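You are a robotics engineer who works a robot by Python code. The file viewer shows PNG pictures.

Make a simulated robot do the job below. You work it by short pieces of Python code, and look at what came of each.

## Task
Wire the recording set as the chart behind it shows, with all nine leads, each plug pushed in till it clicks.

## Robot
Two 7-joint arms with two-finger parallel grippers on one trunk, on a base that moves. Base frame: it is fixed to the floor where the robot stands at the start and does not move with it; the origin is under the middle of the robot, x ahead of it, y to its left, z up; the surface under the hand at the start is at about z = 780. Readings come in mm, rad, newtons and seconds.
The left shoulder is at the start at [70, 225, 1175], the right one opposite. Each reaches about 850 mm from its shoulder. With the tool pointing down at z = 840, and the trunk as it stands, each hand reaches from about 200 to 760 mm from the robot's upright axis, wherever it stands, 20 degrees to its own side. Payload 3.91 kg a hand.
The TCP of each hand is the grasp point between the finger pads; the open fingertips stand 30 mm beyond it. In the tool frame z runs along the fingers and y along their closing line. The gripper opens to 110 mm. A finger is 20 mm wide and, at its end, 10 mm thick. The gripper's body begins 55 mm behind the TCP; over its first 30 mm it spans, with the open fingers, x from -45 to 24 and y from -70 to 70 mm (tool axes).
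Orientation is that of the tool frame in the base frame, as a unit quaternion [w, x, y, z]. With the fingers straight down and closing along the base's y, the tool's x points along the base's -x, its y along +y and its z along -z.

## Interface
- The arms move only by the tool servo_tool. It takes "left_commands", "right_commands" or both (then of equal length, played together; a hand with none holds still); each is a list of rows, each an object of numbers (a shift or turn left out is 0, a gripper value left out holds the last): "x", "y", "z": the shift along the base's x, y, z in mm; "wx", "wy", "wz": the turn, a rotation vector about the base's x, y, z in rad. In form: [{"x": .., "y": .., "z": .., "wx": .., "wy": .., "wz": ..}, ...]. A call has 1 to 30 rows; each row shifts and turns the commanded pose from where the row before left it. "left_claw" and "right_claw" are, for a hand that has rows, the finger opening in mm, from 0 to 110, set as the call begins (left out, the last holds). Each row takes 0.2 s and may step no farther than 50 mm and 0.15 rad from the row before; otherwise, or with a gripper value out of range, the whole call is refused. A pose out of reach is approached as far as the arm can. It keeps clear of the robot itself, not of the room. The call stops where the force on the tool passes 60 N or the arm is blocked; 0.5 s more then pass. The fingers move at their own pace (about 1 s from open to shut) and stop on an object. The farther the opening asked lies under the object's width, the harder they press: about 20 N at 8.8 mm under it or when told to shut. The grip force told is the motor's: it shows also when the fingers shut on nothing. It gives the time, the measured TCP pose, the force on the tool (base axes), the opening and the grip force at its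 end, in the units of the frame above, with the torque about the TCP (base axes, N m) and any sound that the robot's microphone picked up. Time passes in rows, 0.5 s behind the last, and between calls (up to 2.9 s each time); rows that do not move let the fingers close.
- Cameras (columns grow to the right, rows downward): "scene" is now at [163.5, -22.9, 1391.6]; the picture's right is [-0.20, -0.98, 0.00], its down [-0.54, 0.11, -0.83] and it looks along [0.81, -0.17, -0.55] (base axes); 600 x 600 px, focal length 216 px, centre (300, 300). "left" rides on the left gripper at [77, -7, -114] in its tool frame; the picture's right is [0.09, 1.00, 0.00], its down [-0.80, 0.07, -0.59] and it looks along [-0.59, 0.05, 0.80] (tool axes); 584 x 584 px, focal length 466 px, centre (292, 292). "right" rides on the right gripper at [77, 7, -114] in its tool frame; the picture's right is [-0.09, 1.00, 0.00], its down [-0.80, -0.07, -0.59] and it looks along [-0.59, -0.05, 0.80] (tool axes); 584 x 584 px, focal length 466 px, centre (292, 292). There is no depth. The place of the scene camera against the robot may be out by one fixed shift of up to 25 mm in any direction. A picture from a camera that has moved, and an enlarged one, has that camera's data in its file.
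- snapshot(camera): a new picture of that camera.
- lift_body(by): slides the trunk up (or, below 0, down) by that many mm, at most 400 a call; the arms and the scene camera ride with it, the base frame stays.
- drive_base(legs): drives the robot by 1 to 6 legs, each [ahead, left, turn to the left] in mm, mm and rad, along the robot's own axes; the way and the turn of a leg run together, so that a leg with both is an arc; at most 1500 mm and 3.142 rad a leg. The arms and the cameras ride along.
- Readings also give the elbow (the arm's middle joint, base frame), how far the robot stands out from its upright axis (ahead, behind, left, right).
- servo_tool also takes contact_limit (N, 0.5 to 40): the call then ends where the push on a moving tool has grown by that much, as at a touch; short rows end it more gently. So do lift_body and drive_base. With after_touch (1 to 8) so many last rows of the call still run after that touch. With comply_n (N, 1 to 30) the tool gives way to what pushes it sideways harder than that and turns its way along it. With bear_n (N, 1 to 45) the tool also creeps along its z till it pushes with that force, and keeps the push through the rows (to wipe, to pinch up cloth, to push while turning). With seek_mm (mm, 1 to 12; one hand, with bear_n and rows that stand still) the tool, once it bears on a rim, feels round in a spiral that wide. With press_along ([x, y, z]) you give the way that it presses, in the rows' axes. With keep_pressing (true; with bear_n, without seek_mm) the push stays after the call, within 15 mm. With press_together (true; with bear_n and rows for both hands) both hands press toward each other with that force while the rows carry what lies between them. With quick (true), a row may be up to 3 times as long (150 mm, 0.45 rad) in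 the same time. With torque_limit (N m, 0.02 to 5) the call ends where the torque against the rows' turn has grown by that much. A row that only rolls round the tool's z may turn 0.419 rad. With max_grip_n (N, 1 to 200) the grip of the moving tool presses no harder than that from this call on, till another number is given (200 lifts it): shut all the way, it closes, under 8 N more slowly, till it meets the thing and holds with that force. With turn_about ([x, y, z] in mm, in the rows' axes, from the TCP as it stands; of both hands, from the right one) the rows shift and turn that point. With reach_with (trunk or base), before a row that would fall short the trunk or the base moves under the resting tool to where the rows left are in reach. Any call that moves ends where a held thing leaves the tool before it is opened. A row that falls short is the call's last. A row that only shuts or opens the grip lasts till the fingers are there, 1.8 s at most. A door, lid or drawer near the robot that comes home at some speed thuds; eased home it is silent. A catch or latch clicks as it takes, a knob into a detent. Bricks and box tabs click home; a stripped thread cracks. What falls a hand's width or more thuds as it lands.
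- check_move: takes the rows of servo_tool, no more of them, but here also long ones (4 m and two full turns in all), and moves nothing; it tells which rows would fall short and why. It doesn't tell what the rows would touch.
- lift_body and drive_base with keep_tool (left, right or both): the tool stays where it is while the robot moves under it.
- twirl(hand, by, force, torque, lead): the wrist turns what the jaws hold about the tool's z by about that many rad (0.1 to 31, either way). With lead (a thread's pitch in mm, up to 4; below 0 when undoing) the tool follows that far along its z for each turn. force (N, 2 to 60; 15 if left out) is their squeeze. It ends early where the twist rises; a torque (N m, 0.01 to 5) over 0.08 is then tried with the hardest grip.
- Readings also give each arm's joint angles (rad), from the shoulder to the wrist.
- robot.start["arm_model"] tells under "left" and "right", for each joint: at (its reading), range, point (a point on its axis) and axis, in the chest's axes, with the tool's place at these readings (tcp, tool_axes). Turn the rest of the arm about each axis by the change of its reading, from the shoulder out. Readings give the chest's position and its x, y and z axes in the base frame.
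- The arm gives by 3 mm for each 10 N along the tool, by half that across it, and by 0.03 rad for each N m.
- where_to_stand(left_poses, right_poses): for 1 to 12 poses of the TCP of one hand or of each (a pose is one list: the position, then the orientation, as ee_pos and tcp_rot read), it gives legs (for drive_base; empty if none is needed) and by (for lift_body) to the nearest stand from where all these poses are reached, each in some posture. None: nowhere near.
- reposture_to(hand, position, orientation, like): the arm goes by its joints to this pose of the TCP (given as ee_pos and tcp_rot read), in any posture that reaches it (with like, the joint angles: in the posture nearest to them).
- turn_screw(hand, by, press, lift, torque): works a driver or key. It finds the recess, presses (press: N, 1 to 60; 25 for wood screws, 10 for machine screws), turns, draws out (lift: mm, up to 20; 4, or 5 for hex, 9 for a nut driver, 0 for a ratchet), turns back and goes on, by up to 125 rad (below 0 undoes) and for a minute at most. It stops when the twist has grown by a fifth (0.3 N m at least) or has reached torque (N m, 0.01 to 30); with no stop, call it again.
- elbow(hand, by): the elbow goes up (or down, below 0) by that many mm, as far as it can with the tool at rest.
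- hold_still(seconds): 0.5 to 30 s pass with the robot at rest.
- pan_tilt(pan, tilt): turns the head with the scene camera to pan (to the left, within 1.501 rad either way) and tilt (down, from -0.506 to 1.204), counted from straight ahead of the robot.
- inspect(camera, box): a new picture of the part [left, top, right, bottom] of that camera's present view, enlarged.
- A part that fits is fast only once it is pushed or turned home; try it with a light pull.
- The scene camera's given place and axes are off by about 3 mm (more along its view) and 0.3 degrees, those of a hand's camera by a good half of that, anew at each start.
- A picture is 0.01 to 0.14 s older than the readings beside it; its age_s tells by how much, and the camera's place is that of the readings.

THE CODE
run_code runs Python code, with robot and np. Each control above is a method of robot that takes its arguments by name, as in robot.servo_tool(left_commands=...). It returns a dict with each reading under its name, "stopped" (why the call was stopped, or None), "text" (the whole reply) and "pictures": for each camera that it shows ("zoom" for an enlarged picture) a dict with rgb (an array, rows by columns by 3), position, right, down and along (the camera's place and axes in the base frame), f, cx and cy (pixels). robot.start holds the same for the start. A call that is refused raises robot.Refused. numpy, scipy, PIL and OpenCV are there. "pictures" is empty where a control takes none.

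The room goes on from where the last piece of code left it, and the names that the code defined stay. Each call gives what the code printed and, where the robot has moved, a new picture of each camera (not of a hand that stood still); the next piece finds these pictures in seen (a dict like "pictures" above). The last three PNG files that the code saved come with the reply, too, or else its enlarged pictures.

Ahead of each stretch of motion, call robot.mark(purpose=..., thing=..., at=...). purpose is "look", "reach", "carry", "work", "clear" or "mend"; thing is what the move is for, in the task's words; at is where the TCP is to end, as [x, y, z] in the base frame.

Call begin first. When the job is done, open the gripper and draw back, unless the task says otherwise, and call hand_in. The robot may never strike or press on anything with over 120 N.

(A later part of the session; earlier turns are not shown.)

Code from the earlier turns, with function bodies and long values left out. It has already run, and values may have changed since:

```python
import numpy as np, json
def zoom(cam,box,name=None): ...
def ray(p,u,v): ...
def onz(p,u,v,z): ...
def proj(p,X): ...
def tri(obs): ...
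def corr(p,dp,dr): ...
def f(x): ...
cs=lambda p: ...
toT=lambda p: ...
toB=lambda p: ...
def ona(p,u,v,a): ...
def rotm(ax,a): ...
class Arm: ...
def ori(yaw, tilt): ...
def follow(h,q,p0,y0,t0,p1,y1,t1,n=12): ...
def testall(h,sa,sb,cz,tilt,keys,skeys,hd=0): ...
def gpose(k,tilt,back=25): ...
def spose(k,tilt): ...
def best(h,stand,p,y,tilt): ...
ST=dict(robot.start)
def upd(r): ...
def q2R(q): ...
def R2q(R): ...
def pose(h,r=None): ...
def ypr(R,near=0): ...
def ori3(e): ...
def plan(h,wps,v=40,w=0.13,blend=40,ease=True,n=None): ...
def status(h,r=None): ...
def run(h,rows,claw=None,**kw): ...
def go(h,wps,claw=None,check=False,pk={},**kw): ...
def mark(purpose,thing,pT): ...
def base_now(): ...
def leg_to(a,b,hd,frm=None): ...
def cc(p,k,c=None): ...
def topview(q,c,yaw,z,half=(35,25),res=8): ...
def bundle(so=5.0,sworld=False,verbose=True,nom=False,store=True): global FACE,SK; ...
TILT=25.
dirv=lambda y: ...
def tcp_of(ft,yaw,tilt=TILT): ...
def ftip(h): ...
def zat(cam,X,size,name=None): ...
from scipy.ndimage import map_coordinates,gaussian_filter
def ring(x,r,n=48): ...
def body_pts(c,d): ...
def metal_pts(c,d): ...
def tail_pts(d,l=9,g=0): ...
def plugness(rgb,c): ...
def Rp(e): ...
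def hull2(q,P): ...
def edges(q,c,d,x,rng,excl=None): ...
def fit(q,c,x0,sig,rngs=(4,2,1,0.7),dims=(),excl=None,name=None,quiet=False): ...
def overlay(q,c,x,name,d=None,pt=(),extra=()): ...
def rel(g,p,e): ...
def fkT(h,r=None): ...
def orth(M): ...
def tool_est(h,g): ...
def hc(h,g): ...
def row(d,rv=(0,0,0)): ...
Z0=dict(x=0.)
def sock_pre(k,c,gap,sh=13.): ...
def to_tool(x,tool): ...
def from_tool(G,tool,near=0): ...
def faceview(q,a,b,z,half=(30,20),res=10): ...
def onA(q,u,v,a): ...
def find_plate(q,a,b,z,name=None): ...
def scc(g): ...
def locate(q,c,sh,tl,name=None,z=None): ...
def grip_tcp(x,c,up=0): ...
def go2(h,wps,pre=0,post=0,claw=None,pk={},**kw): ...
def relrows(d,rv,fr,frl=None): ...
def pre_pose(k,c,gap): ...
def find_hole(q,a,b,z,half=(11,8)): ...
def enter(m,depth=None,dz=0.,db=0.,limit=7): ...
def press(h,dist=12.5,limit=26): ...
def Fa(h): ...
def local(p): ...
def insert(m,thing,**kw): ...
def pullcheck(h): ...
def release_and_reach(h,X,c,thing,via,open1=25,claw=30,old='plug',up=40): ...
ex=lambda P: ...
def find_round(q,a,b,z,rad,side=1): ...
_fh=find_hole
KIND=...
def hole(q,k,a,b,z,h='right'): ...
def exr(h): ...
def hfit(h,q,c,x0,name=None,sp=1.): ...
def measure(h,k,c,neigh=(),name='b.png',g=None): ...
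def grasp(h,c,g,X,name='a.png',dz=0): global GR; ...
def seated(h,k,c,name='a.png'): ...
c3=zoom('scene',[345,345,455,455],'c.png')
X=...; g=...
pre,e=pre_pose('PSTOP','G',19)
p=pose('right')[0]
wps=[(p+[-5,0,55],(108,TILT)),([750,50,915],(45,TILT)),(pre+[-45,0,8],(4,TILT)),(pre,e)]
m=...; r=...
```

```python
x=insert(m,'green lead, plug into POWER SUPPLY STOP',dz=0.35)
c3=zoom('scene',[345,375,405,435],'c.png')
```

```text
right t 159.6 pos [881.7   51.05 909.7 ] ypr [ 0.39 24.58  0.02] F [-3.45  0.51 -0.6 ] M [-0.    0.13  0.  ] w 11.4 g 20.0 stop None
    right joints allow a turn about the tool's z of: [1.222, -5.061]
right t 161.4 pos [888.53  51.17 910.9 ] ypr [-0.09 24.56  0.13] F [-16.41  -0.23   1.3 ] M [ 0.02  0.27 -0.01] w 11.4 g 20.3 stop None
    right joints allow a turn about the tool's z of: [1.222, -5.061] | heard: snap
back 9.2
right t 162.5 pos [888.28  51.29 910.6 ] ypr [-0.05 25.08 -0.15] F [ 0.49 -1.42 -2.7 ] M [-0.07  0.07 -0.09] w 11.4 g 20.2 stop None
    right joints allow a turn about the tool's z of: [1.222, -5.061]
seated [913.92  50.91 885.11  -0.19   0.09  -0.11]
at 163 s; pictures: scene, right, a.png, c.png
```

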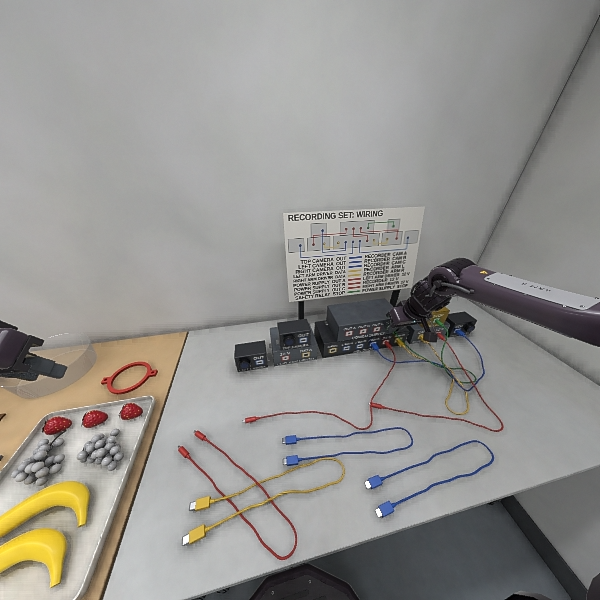

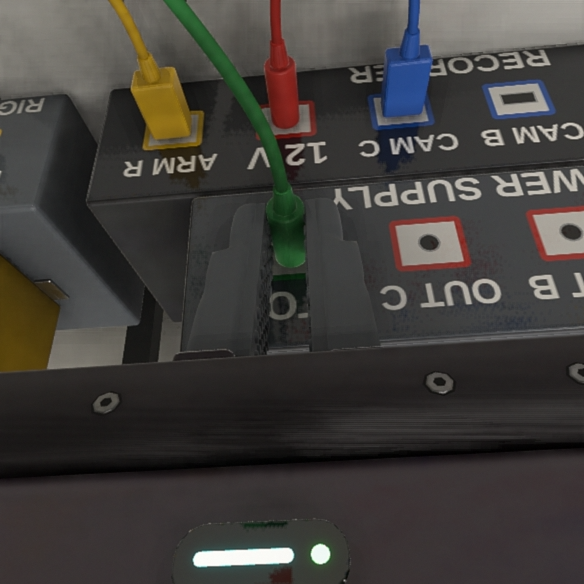

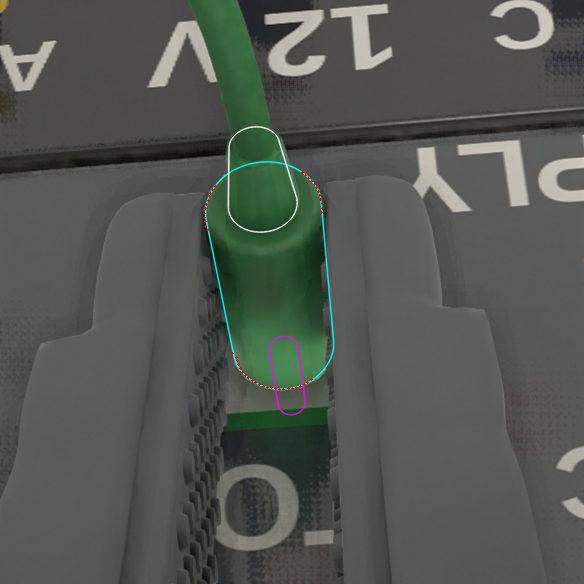

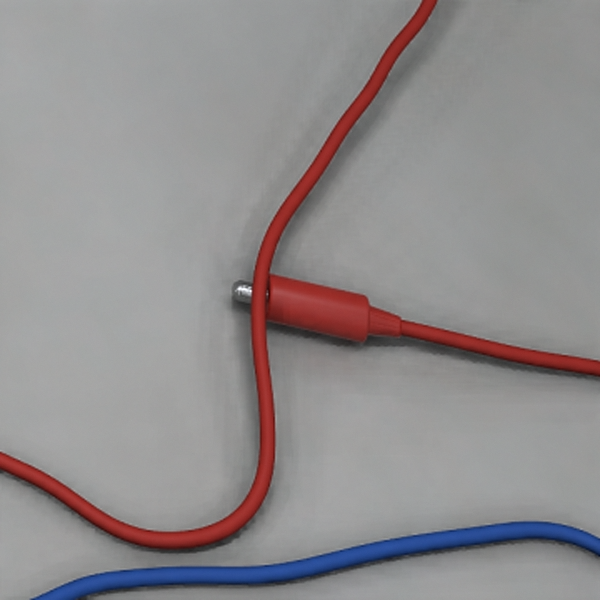

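```python
def pullcheck(h):
    d=0.5*max(-Fa(h),0)+1.7;print('back',round(d,1))
    return run(h,[row([-d*f,0,0.6*f],[0,0.011*f,0]) for f in(.4,.4,.2)]+[Z0]*2)
X=locate(scc(c3),'R',(270,296),(401,326),'b.png')
pre=grip_tcp(X,'R',40)
g,X=release_and_reach('right',X,'R','middle red lead, second plug',[([790,110,955],(25,TILT)),(pre+[5,-12,40],(X[3]-8,TILT))],open1=24,claw=24,old='green lead, second plug')
```

```text
fit R [722.37 201.26 786.07  63.71  -0.     0.  ] n 114 med res 0.179
12 every row is in reach
right t 163.5 pos [887.28  52.96 911.  ] ypr [-0.11 25.15  0.12] F [ 0.44  0.57 -0.3 ] M [-0.02  0.    0.01] w 24.2 g 0.0 stop None
    right joints allow a turn about the tool's z of: [1.222, -5.061]
right t 166.2 pos [710.13 177.07 851.  ] ypr [63.75 25.14  0.38] F [ 0.13 -0.38 -0.8 ] M [ 0.    0.   -0.02] w 24.2 g 0.0 stop None
    right joints allow a turn about the tool's z of: [1.92, -4.014]
fit R [724.73 203.8  786.24  64.02  -0.     0.  ] n 105 med res 0.034
at 166 s; pictures: scene, right, b.png, a.png
```

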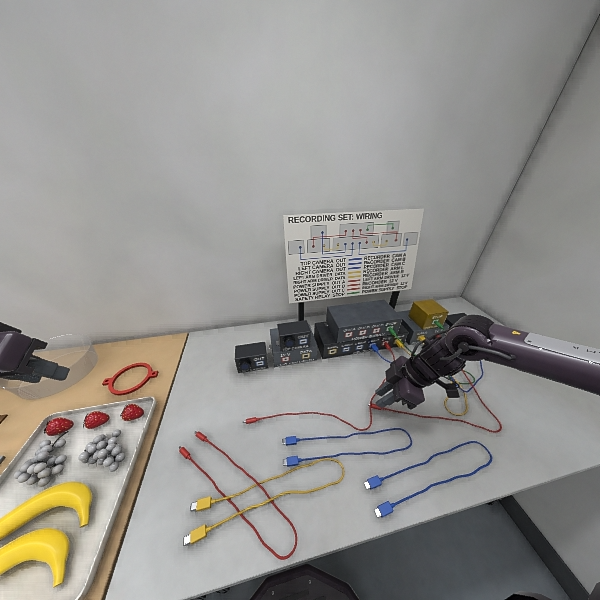

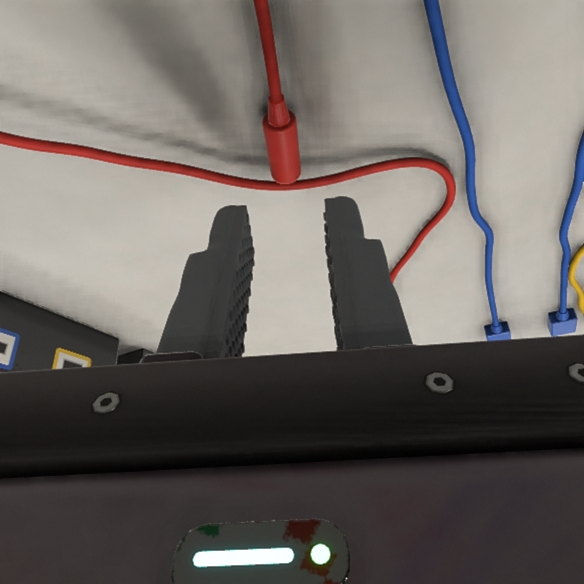

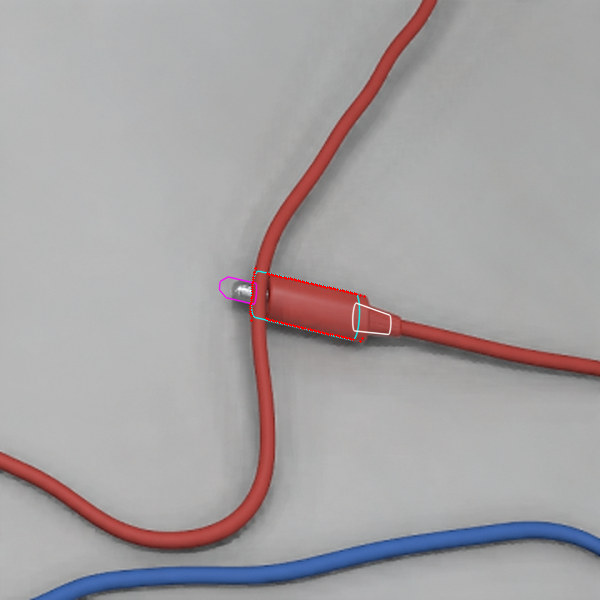

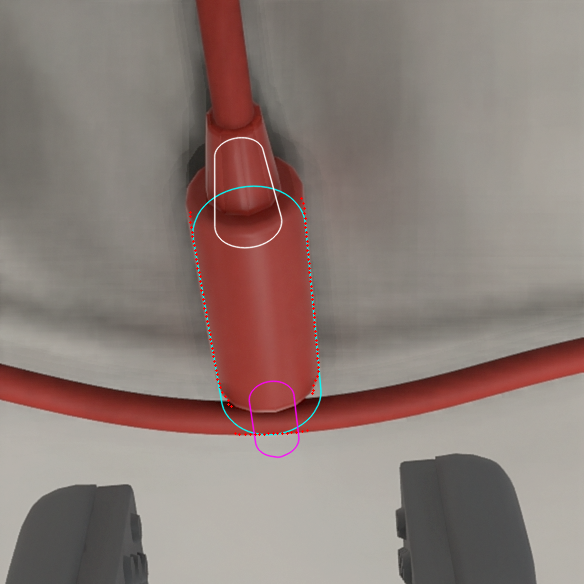

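```python
x0=X.copy();x0[:3]-=4.6*dirv(X[3]);x0[2]=786.07
X=fit(hc('right',g),'R',x0,(5,5,.6,10,.01,.01),rngs=(1.5,1,.7),excl=lambda P:P[0]>-4,name='a.png')
```

```text
fit R [722.76 199.77 786.17  64.03  -0.     0.  ] n 80 med res 0.029
at 166 s; pictures: a.png
```

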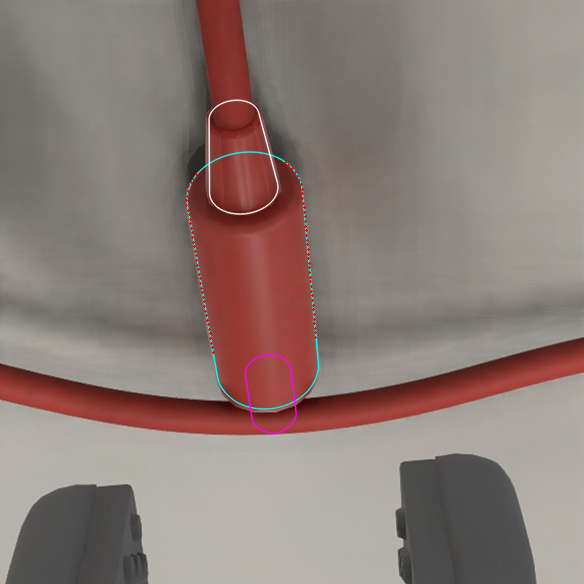

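```python
x=grasp('right','R',g,X,dz=-0.2)
Rg=ori(0,TILT);GR=(Rg.T@(np.array([13.5,0,2.0]))+[0,0,30],Rg.T)
pre,e=pre_pose('OUTC','R',21);pre[1]+=1.2;print(pre,e)
p=pose('right')[0];bk=-dirv(X[3])
wps=[(p+bk*26+[0,0,3],(X[3],TILT)),(p+bk*40+[0,0,60],(X[3]-8,TILT)),([770,115,915],(18,TILT)),(pre+[-40,0,5],(2,TILT)),(pre,e)]
r=go('right',wps,check=True,pk=dict(v=25,blend=12))
if 'every row' in r['text'] and 9<ST['right_width']<13:
    mark('carry','middle red lead, plug to POWER SUPPLY OUT C',pre+[31,0,0])
    r=go2('right',wps,pk=dict(v=25,blend=12))
    m=measure('right','OUTC','R',['OUTA'])
```

```text
descend [  0.03  -0.95 -38.62] [-0.28 -0.22  0.14]
right t 167.6 pos [710.52 175.62 813.6 ] ypr [63.87 24.72 -0.36] F [-0.31 -0.32 -0.3 ] M [0.05 0.01 0.  ] w 24.2 g 0.1 stop None
    right joints allow a turn about the tool's z of: [2.094, -4.014]
right t 168.5 pos [710.62 175.65 813.9 ] ypr [64.47 24.7  -0.23] F [-0.86  0.34  0.1 ] M [-0.    0.03  0.01] w 11.0 g 20.1 stop None
    right joints allow a turn about the tool's z of: [2.094, -4.014]
in grip [721.88 200.07 789.13  64.65  -0.29  -0.21] expected [722.11 199.6  787.61  64.36  -0.34  -0.21]
shoulder from tip centre [13.83  0.34  2.62] tip centre z 786.5
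[855.82 102.2  910.19] [-0. 25.  0.]
15 every row is in reach
right t 172.0 pos [857.1  101.92 909.8 ] ypr [-0.17 25.23 -0.22] F [-0.09 -0.35  0.1 ] M [ 0.03 -0.04  0.  ] w 11.1 g 19.8 stop None
    right joints allow a turn about the tool's z of: [1.047, -5.061]
plug [882.03 102.26 883.51  -0.03   0.25  -0.16] from grip [883.18 102.17 884.58  -0.2    0.24  -0.16]
hole [100.75 885.94   6.49   6.49]
OUTA [200.41 885.95   6.54   6.54] face at 913.1
socket [912.94 100.72 885.71] socket - tip [21.41 -1.53  2.16]
at 172 s; pictures: scene, right, a.png, b.png
```

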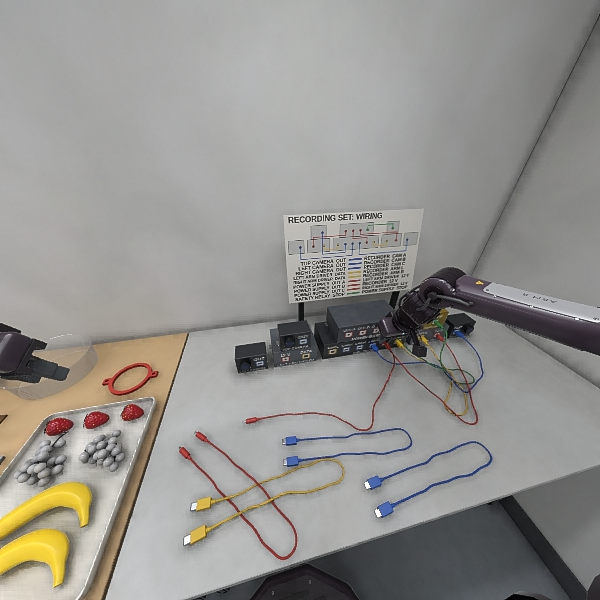

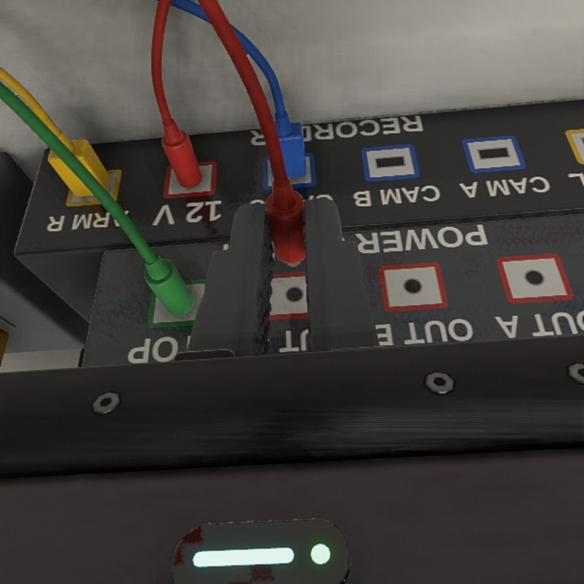

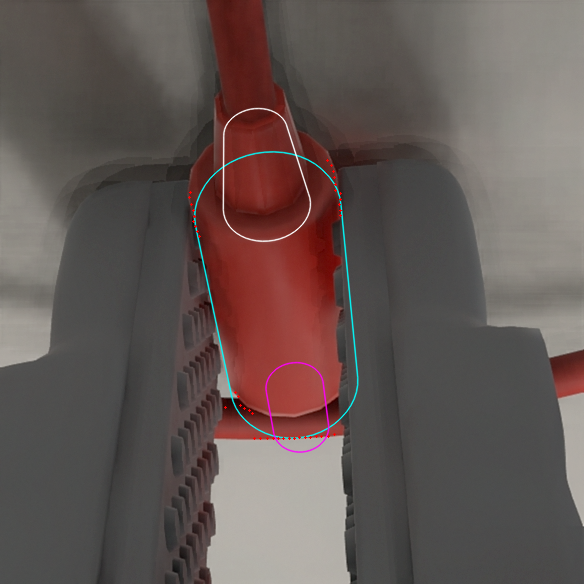

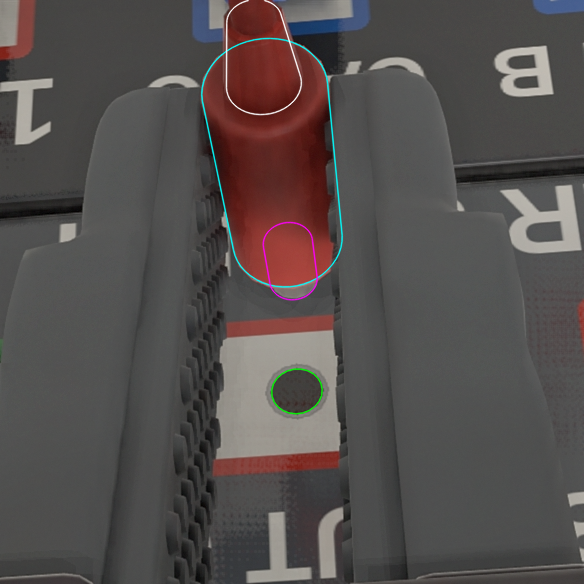

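```python
GR=to_tool(m['x'],m['g']['tool'])
x=insert(m,'middle red lead, plug into POWER SUPPLY OUT C',dz=0.3)
c3=zoom('scene',[235,385,435,585],'c.png')
```

```text
right t 173.9 pos [880.31 101.1  911.1 ] ypr [-0.01 24.61 -0.23] F [-2.92  0.8  -1.5 ] M [0.04 0.15 0.05] w 11.2 g 19.2 stop None
    right joints allow a turn about the tool's z of: [1.047, -5.061]
right t 175.8 pos [889.11 101.04 910.5 ] ypr [ 0.03 24.45  0.08] F [-12.71   0.09   1.4 ] M [0.04 0.34 0.03] w 11.1 g 20.1 stop None
    right joints allow a turn about the tool's z of: [1.047, -5.236] | heard: snap
back 8.1
right t 176.9 pos [888.66 101.1  910.4 ] ypr [ 0.04 25.18 -0.03] F [ 3.26  0.06 -2.  ] M [0.   0.   0.02] w 11.1 g 19.9 stop None
    right joints allow a turn about the tool's z of: [1.047, -5.061]
seated [913.34 101.66 884.26   0.09   0.14  -0.03]
at 177 s; pictures: scene, right, a.png, c.png
```

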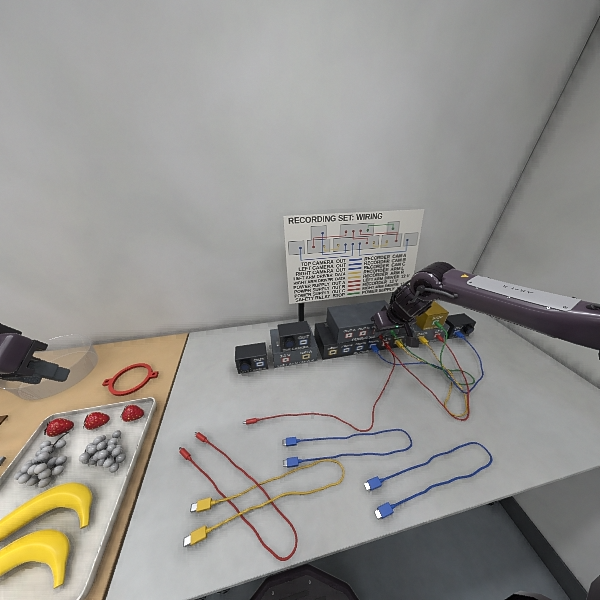

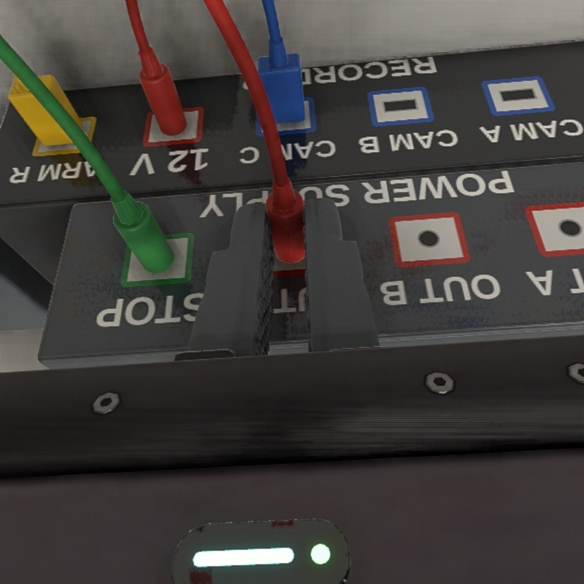

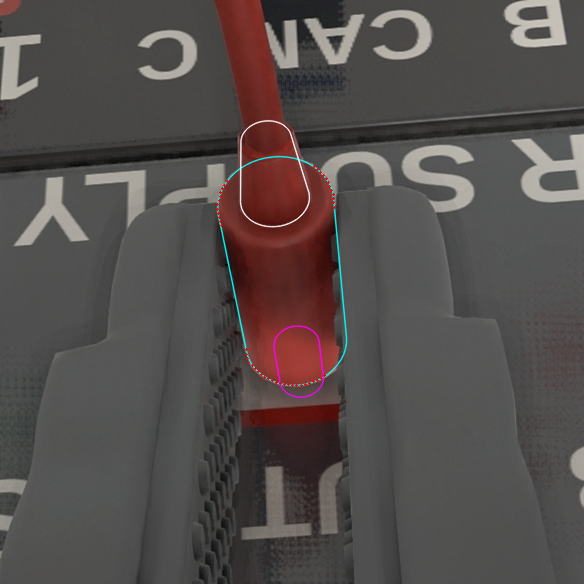

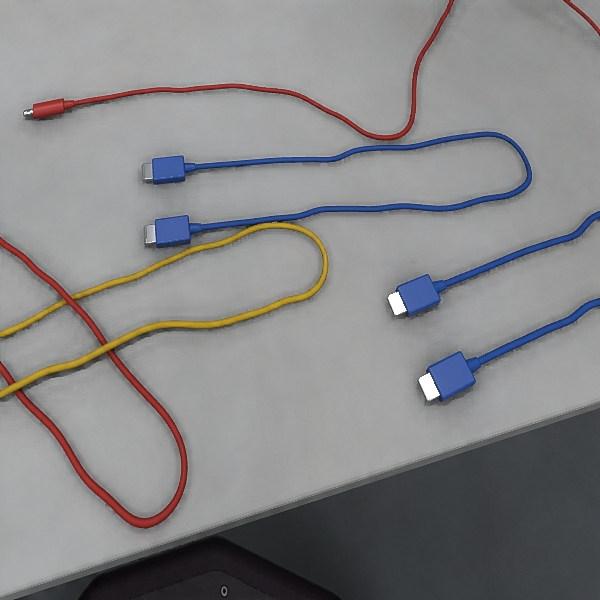

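```python
X=locate(scc(c3),'B',(154,170),(197,167),'b.png')
pre=grip_tcp(X,'B',40)
g,X=release_and_reach('right',X,'B','middle blue lead, first plug',[([770,230,960],(35,TILT)),(pre+[8,-35,40],(X[3]-10,TILT))],open1=28,claw=28,old='middle red lead, second plug')
```

```text
fit B [679.79 451.69 784.95  84.47   0.    -0.  ] n 124 med res 0.479
15 every row is in reach
right t 178.0 pos [886.58 100.71 912.  ] ypr [ 0.04 25.18 -0.03] F [ 0.47  0.79 -0.1 ] M [-0.01 -0.    0.01] w 28.2 g 0.1 stop None
    right joints allow a turn about the tool's z of: [1.047, -5.061]
right t 182.1 pos [678.02 423.67 853.3 ] ypr [84.25 24.77 -0.11] F [ 0.63  0.01 -1.2 ] M [-0.01 -0.    0.01] w 28.2 g 0.2 stop None
    right joints allow a turn about the tool's z of: [1.745, -4.538]
fit B [681.52 451.87 784.54  83.99  -0.    -0.  ] n 125 med res 0.036
at 182 s; pictures: scene, right, b.png, a.png
```

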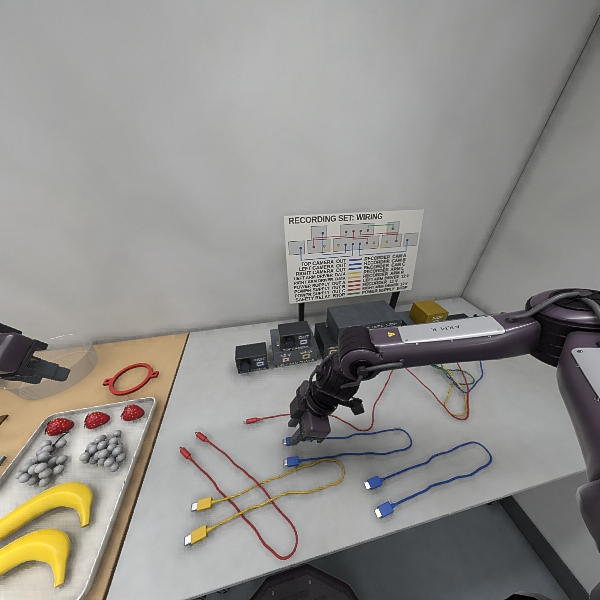

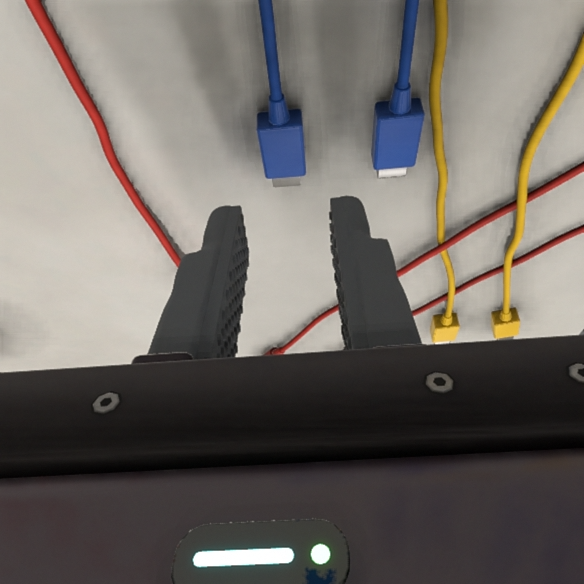

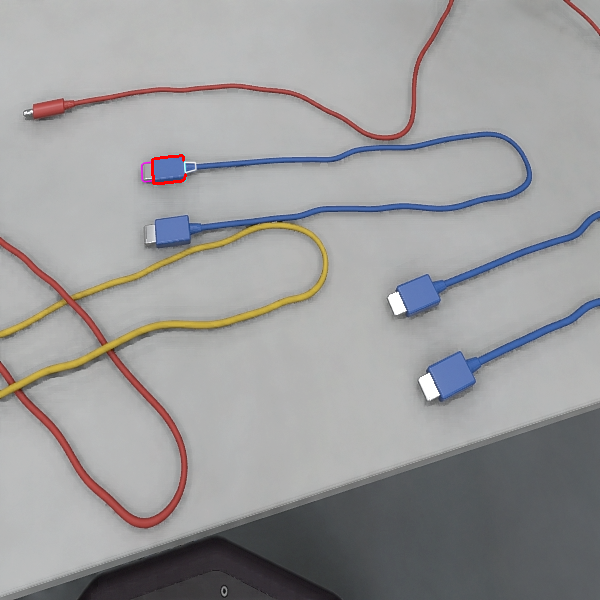

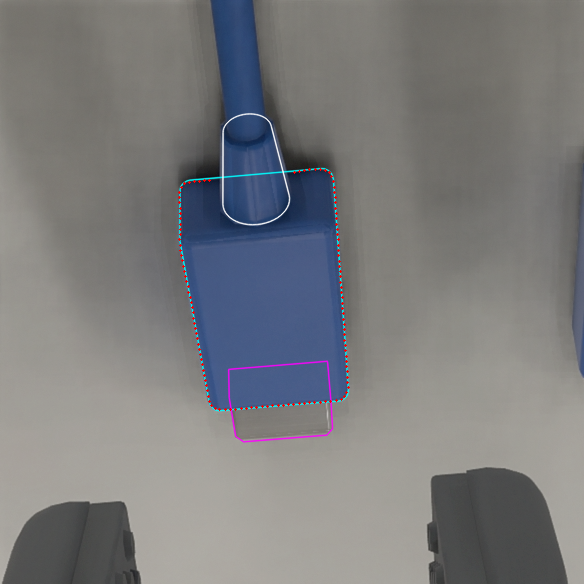

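```python
x=grasp('right','B',g,X,dz=-0.2)
pre,e=pre_pose('CAMB','B',21);print(pre,e)
p=pose('right')[0]
wps=[(p+[5,-12,75],(76,TILT)),([775,270,925],(25,TILT)),(pre+[-22,22,32],(2,TILT)),(pre,e)]
r=go('right',wps,check=True)
if 'every row' in r['text'] and 15<ST['right_width']<17.5:
    mark('carry','middle blue lead, plug to RECORDER CAM B',pre+[30,0,0])
    r=go2('right',wps)
    m=measure('right','CAMB','B',['ARML'])
```

```text
descend [  1.23   1.33 -41.67] [ 0.27  0.06 -0.2 ]
right t 183.4 pos [678.7  426.33 811.2 ] ypr [84.24 25.08 -0.03] F [-0.35  0.41  1.7 ] M [ 0.01  0.04 -0.01] w 27.8 g 0.0 stop None
    right joints allow a turn about the tool's z of: [1.92, -4.363]
right t 184.6 pos [678.95 425.89 811.2 ] ypr [84.21 25.14  0.07] F [-1.67 -1.31  1.5 ] M [0.02 0.02 0.01] w 16.1 g 20.3 stop None
    right joints allow a turn about the tool's z of: [1.92, -4.363]
in grip [681.71 452.97 785.17  84.1   -0.16   0.05] expected [681.48 452.4  784.9   84.22   0.12   0.06]
shoulder from tip centre [14.09 -0.14  0.35] tip centre z 784.8
[855.6  151.11 841.74] [ 0.12 25.28  0.01]
15 every row is in reach
right t 188.6 pos [856.16 150.33 841.8 ] ypr [ 0.11 24.88 -0.34] F [-0.57  0.12 -0.3 ] M [-0.02 -0.02  0.01] w 16.1 g 20.2 stop None
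    right joints allow a turn about the tool's z of: [1.047, -5.236]
plug [883.21 150.08 814.76  -0.26  -0.13  -0.38] from grip [883.   150.16 814.81  -0.18  -0.38  -0.36]
hole [150.96 815.24  13.33   5.67]
ARML [250.92 815.24  12.92   9.  ] face at 912.57
socket [912.55 150.96 815.21] socket - tip [20.35  0.92  0.47]
at 189 s; pictures: scene, right, a.png, b.png
```

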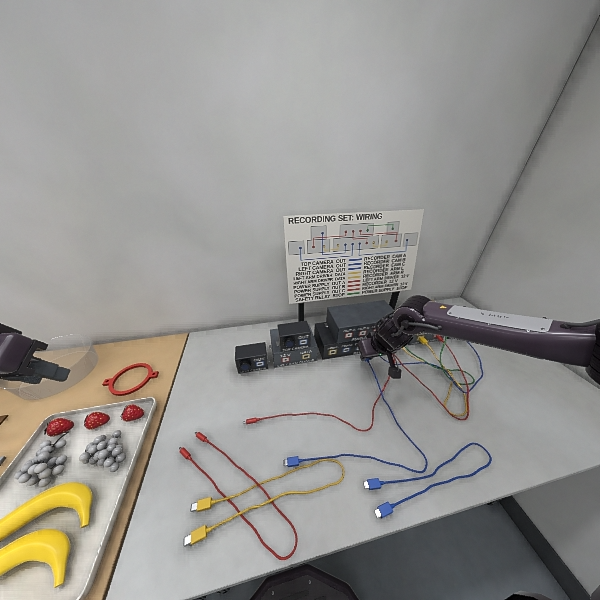

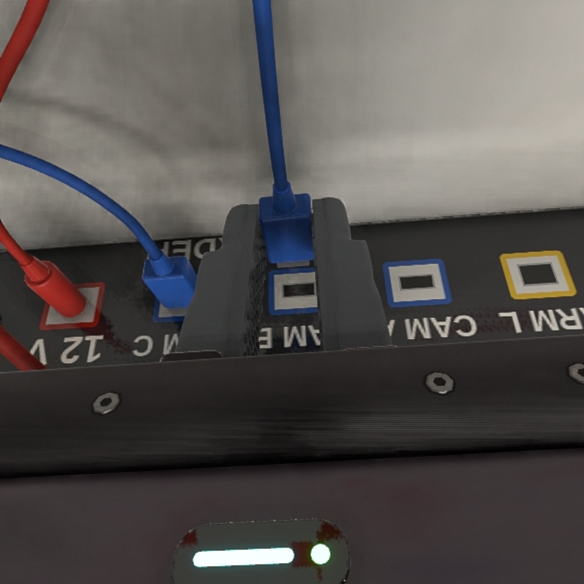

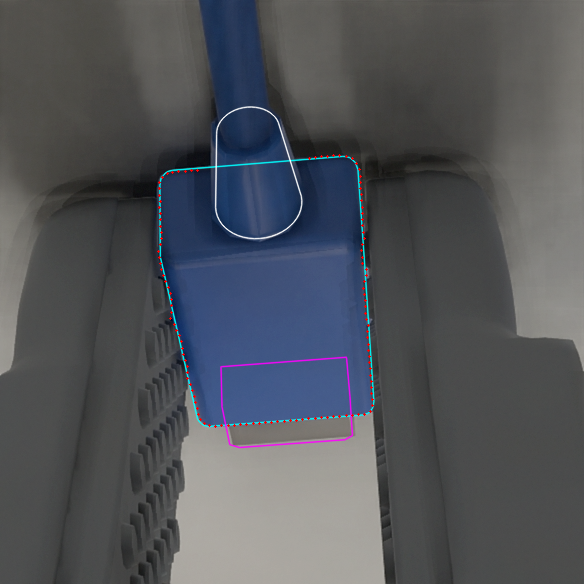

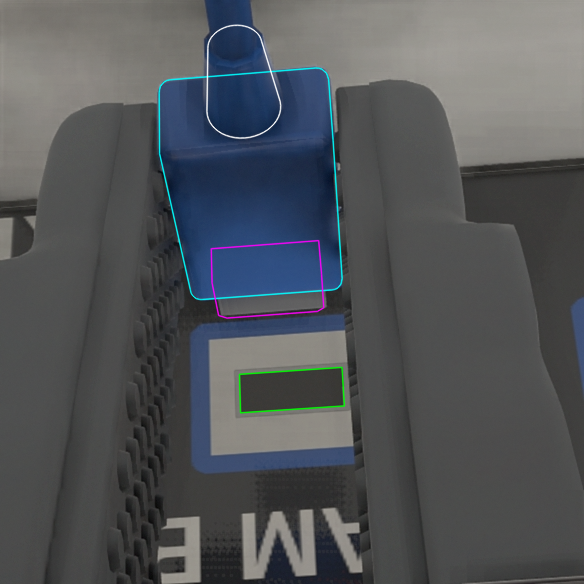

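```python
x=insert(m,'middle blue lead, plug into RECORDER CAM B',dz=-0.4)
c3=zoom('scene',[345,440,445,540],'c.png')
```

```text
right t 190.5 pos [880.13 151.35 840.9 ] ypr [-0.08 25.17 -0.01] F [-0.98 -0.23 -2.7 ] M [0.01 0.11 0.02] w 16.1 g 20.0 stop None
    right joints allow a turn about the tool's z of: [1.047, -5.236]
right t 192.5 pos [888.69 151.96 840.4 ] ypr [-0.23 25.3   0.05] F [-10.57  -3.09   1.6 ] M [-0.07  0.24 -0.1 ] w 16.1 g 20.5 stop None
    right joints allow a turn about the tool's z of: [1.047, -5.236] | heard: snap
back 7.0
right t 193.6 pos [888.47 151.99 840.1 ] ypr [-0.09 25.81 -0.14] F [ 3.   -3.52 -2.  ] M [-0.07 -0.04 -0.12] w 15.9 g 19.8 stop None
    right joints allow a turn about the tool's z of: [1.047, -5.236]
seated [915.5  151.53 813.8   -0.28   0.31  -0.19]
at 194 s; pictures: scene, right, a.png, c.png
```

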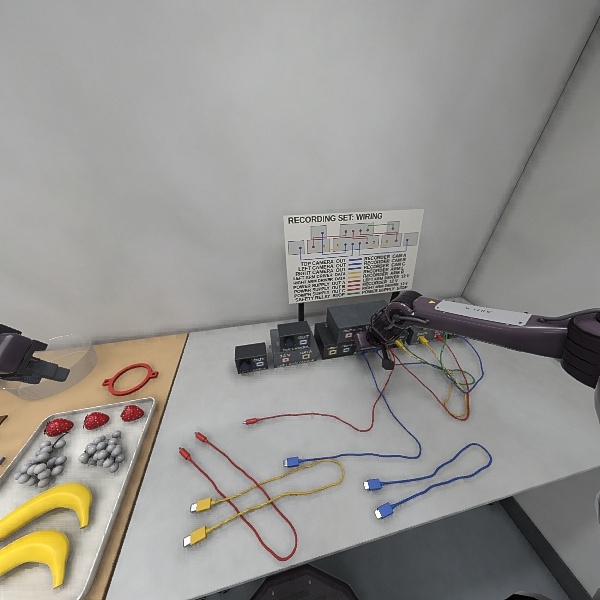

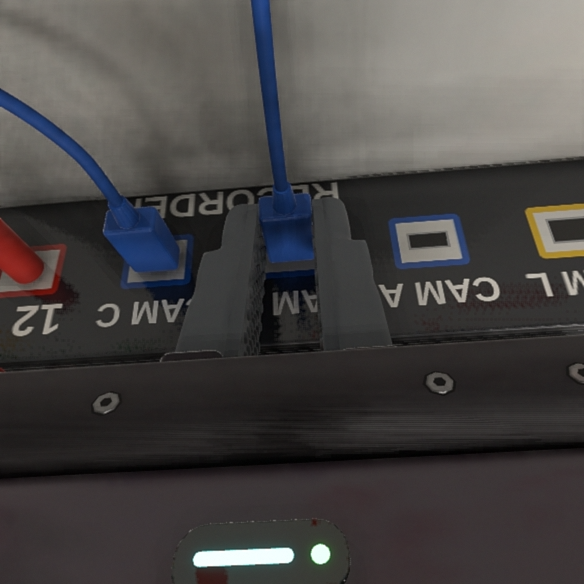

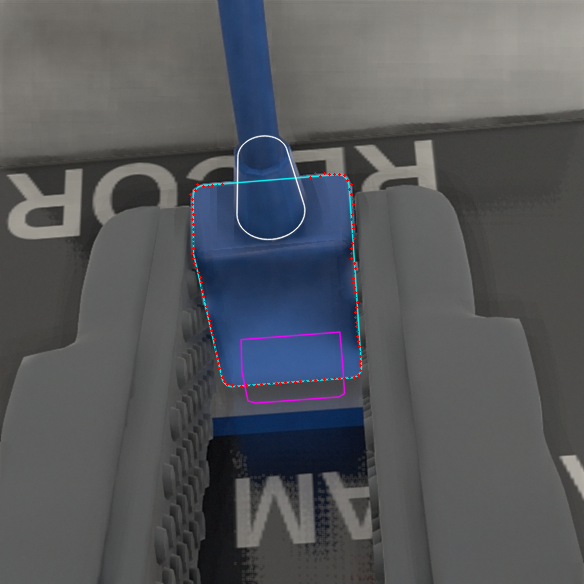

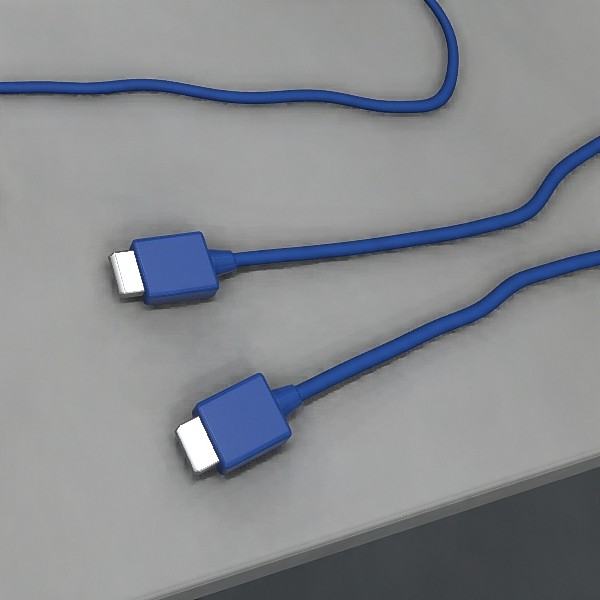

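```python
X=locate(scc(c3),'B',(208,438),(299,393),'b.png')
pre=grip_tcp(X,'B',40)
g,X=release_and_reach('right',X,'B','front blue lead, first plug',[([720,195,935],(35,TILT)),(pre+[30,-15,35],(X[3]-12,TILT))],open1=28,claw=28,old='middle blue lead, first plug')
print(ST['right_joint angles'],toT(ST['right_elbow']))
```

```text
fit B [513.3  284.47 784.95  97.13   0.    -0.  ] n 120 med res 0.361
17 every row is in reach
right t 195.2 pos [888.63 152.46 840.4 ] ypr [-0.18 25.71 -0.25] F [-0.48  0.47 -0.1 ] M [-0.01 -0.01  0.02] w 28.0 g 0.0 stop None
    right joints allow a turn about the tool's z of: [1.047, -5.236]
right t 199.1 pos [513.9  259.66 852.4 ] ypr [97.3  25.06  0.58] F [-0.54 -0.29 -0.5 ] M [-0.01  0.01 -0.01] w 28.0 g 0.1 stop None
    right joints allow a turn about the tool's z of: [2.443, -3.491]
fit B [515.57 287.27 784.26  96.67  -0.    -0.  ] n 125 med res 0.047
[1.583, 1.714, -1.983, 2.48, -1.082, 0.056, 0.572] [ 318.22  -33.53 1167.3 ]
at 199 s; pictures: scene, right, b.png, a.png
```

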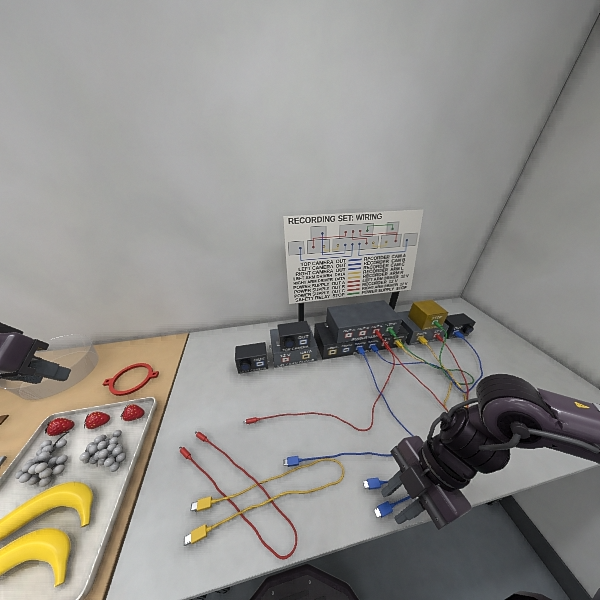

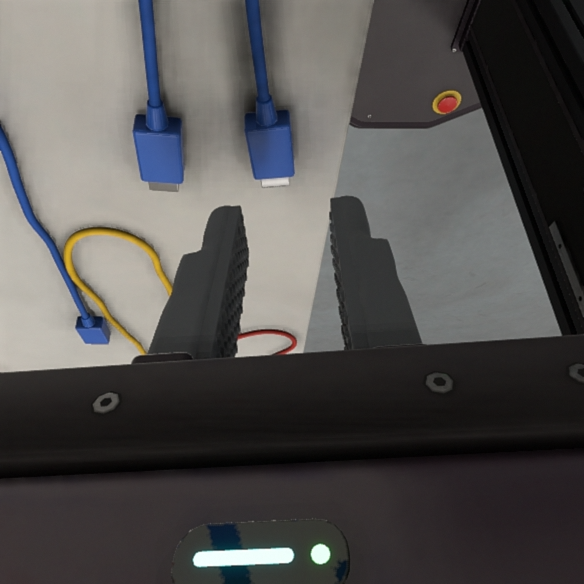

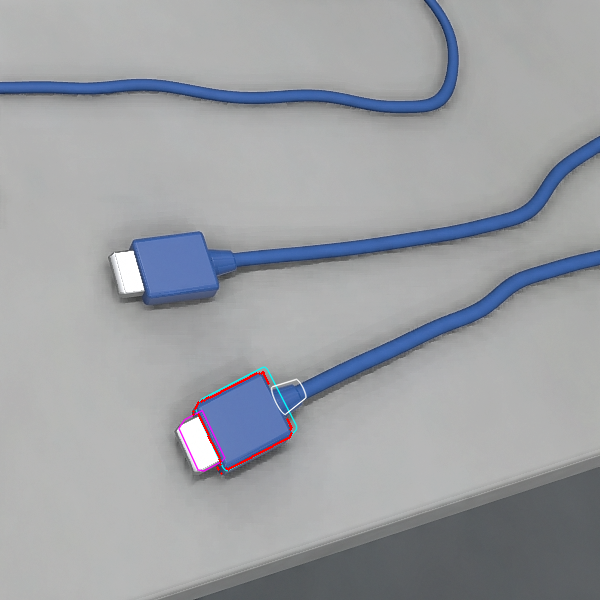

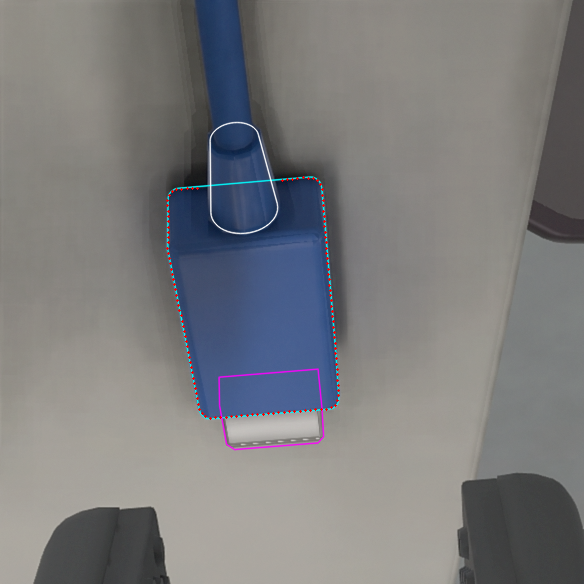

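```python
x=grasp('right','B',g,X,dz=0)
pre,e=pre_pose('CAMA','B',21);print(pre,e)
p=pose('right')[0]
wps=[(p+[12,-12,60],(92,TILT)),([620,205,935],(50,TILT)),([770,205,925],(8,TILT)),(pre+[-25,0,28],(0,TILT)),(pre,e)]
r=go('right',wps,check=True)
if 'every row' in r['text'] and 15<ST['right_width']<17.5:
    mark('carry','front blue lead, plug to RECORDER CAM A',pre+[30,0,0])
    r=go2('right',wps)
    m=measure('right','CAMA','B',['ARML'])
```

```text
descend [  4.66   1.92 -41.03] [ 0.02 -0.53 -0.91]
right t 200.5 pos [517.55 261.65 812.4 ] ypr [96.46 24.94  0.26] F [ 0.19 -0.25  0.  ] M [-0.01  0.03  0.04] w 28.0 g 0.0 stop None
    right joints allow a turn about the tool's z of: [2.443, -3.491]
right t 201.4 pos [517.45 261.93 812.9 ] ypr [96.43 25.01  0.36] F [ 0.07 -0.51  0.  ] M [ 0.01 -0.02 -0.01] w 16.0 g 20.3 stop None
    right joints allow a turn about the tool's z of: [2.443, -3.491]
in grip [514.59 288.67 784.77  96.57  -0.41   0.24] expected [514.52 287.93 785.14  96.58  -0.01   0.23]
shoulder from tip centre [14.23 -0.15 -0.52] tip centre z 785.3
[855.41 201.16 842.53] [ 0.02 25.39 -0.01]
18 every row is in reach
right t 205.5 pos [855.67 199.63 842.1 ] ypr [ 0.39 25.26 -0.58] F [0.6 0.1 0.4] M [-0.03  0.02  0.02] w 16.2 g 20.3 stop None
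    right joints allow a turn about the tool's z of: [0.873, -5.411]
plug [882.96 199.59 814.77  -0.02   0.43  -0.53] from grip [882.5  199.64 814.97   0.11  -0.17  -0.51]
hole None
Traceback (most recent call last):
  File "code69", line 10, in <module>
    m=measure('right','CAMA','B',['ARML'])
  File "code50", line 31, in measure
    a=SK[k][0];H=hole(q,k,a,*SK[k][1:],h);print('hole',H);S=np.array([a,H[0],H[1]]);est=[(a,1.0)]
                                                                        ~^^^
TypeError: 'NoneType' object is not subscriptable
at 206 s; pictures: scene, right, a.png
```

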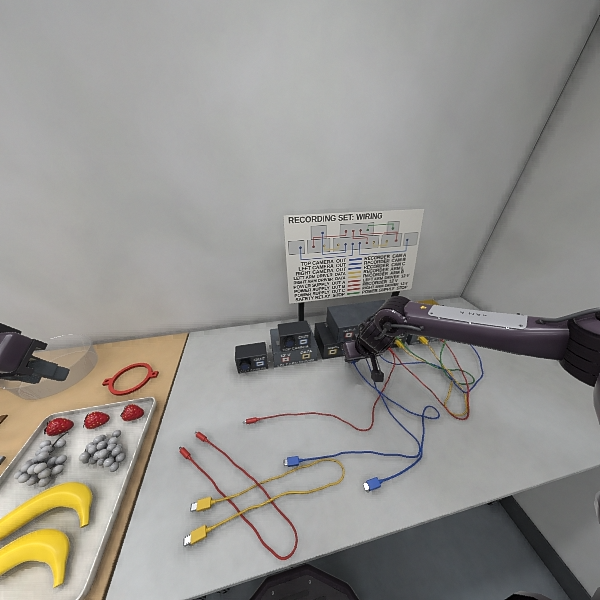

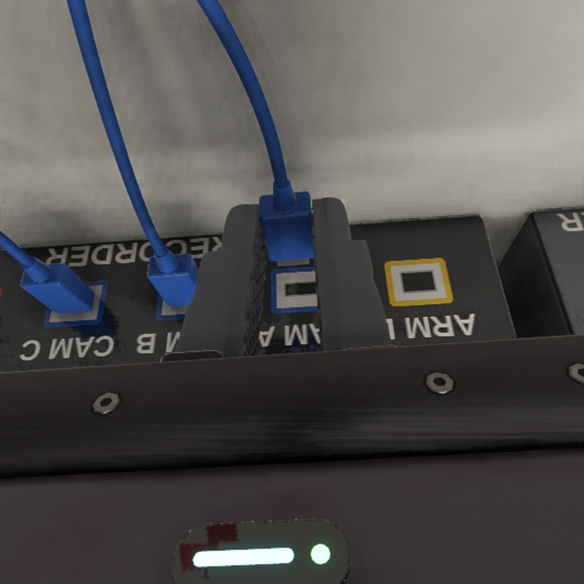

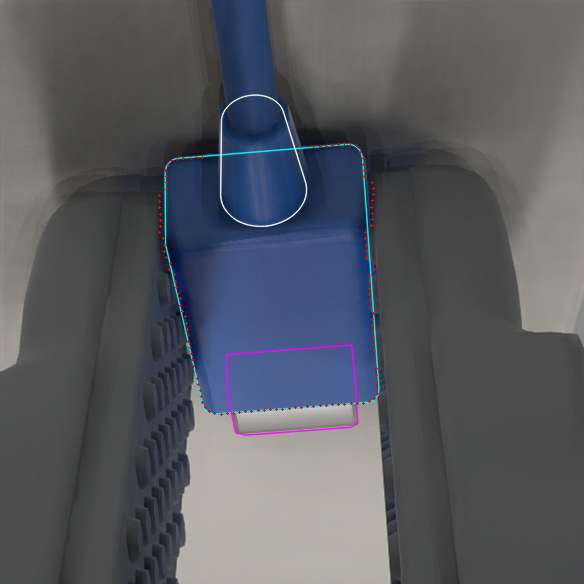

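```python
def find_rect(q,a,b,z,w,hh):
    res=16;im=faceview(q,a,b,z,(12,9),res).astype(float).mean(2);g=gaussian_filter(im,1.0);W,H=w*res/2,hh*res/2;bv=-1e9
    for cx in range(128,257,2):
        for cy in range(90,199,2):
            x1,x2=int(cx-.2*W),int(cx+.8*W);y1,y2=int(cy-.6*H),int(cy+.6*H)
            if cy-H-20<0 or cy+H+20>287 or cx+W+20>383:continue
            v=min(g[int(cy-H-19),x1:x2].mean()-g[int(cy-H+5),x1:x2].mean(),g[int(cy+H+19),x1:x2].mean()-g[int(cy+H-5),x1:x2].mean(),g[y1:y2,int(cx+W+19)].mean()-g[y1:y2,int(cx+W-5)].mean())
            if v>bv:bv,c=v,(cx,cy)
    cx,cy=c;x1,x2=int(cx-.2*W),int(cx+.7*W);y1,y2=int(cy-.4*H),int(cy+.4*H)
    def edge(p):
        lo=p[:8].mean();hi=p[-6:].max();j=np.argmax(p>lo+.28*(hi-lo));return j-(p[j]-lo-.28*(hi-lo))/(p[j]-p[j-1])
    s=int(cx+W-26);xr=s+edge(g[y1:y2,s:s+56].mean(0))
    s=int(cy+H-26);yb=s+edge(g[s:s+56,x1:x2].mean(1));s=int(cy-H+26);yt=s-edge(g[max(s-55,0):s+1,x1:x2].mean(1)[::-1])
    return np.array([b-((xr+.5)/res-12)+w/2,z-(((yb+yt)/2+.5)/res-9),w,(yb-yt)/res])
def hole(q,k,a,b,z,h='right'):
    if KIND[k] in'RG':return find_round(q,a,b,z,3.3 if KIND[k]=='R' else 2.3,1 if h=='right' else -1)
    H=_fh(q,a,b,z)
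    return H if H is not None else find_rect(q,a,b,z,*((13.25,5.63) if KIND[k]=='B' else (12.95,9.)))
m=measure('right','CAMA','B',['ARML'])
```

```text
plug [882.96 199.59 814.77  -0.02   0.42  -0.53] from grip [882.5  199.64 814.97   0.11  -0.17  -0.51]
hole [201.42 815.53  13.25   5.61]
ARML [251.42 815.53  13.     9.  ] face at 912.5
socket [912.5  201.42 815.53] socket - tip [20.54  1.83  0.69]
at 206 s; pictures: b.png
```

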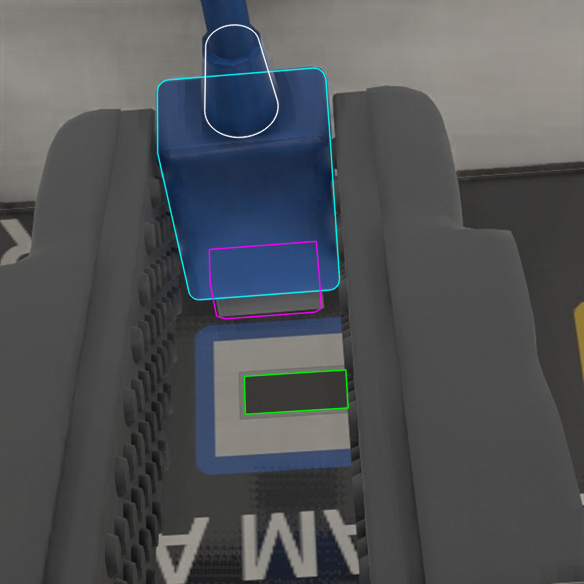

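```python
x=insert(m,'front blue lead, plug into RECORDER CAM A',dz=-0.4,db=-0.3)
c3=zoom('scene',[220,385,310,475],'c.png')
```

```text
right t 207.2 pos [880.06 202.17 842.1 ] ypr [-0.05 24.97 -0.17] F [-1.92 -0.55 -0.3 ] M [-0.05  0.08 -0.01] w 16.2 g 20.3 stop None
    right joints allow a turn about the tool's z of: [0.873, -5.411]
right t 209.0 pos [888.65 199.93 841.5 ] ypr [ 0.27 24.57  0.05] F [-14.62   1.02   2.5 ] M [ 0.03  0.36 -0.02] w 16.2 g 20.1 stop None
    right joints allow a turn about the tool's z of: [1.047, -5.411] | heard: snap
back 9.0
right t 210.1 pos [888.33 200.24 841.2 ] ypr [-0.11 25.42  0.04] F [ 4.28 -1.39 -0.9 ] M [-0.06 -0.01 -0.02] w 15.9 g 20.0 stop None
    right joints allow a turn about the tool's z of: [0.873, -5.411]
seated [915.85 200.27 813.87  -0.24   0.38  -0.06]
at 210 s; pictures: scene, right, a.png, c.png
```

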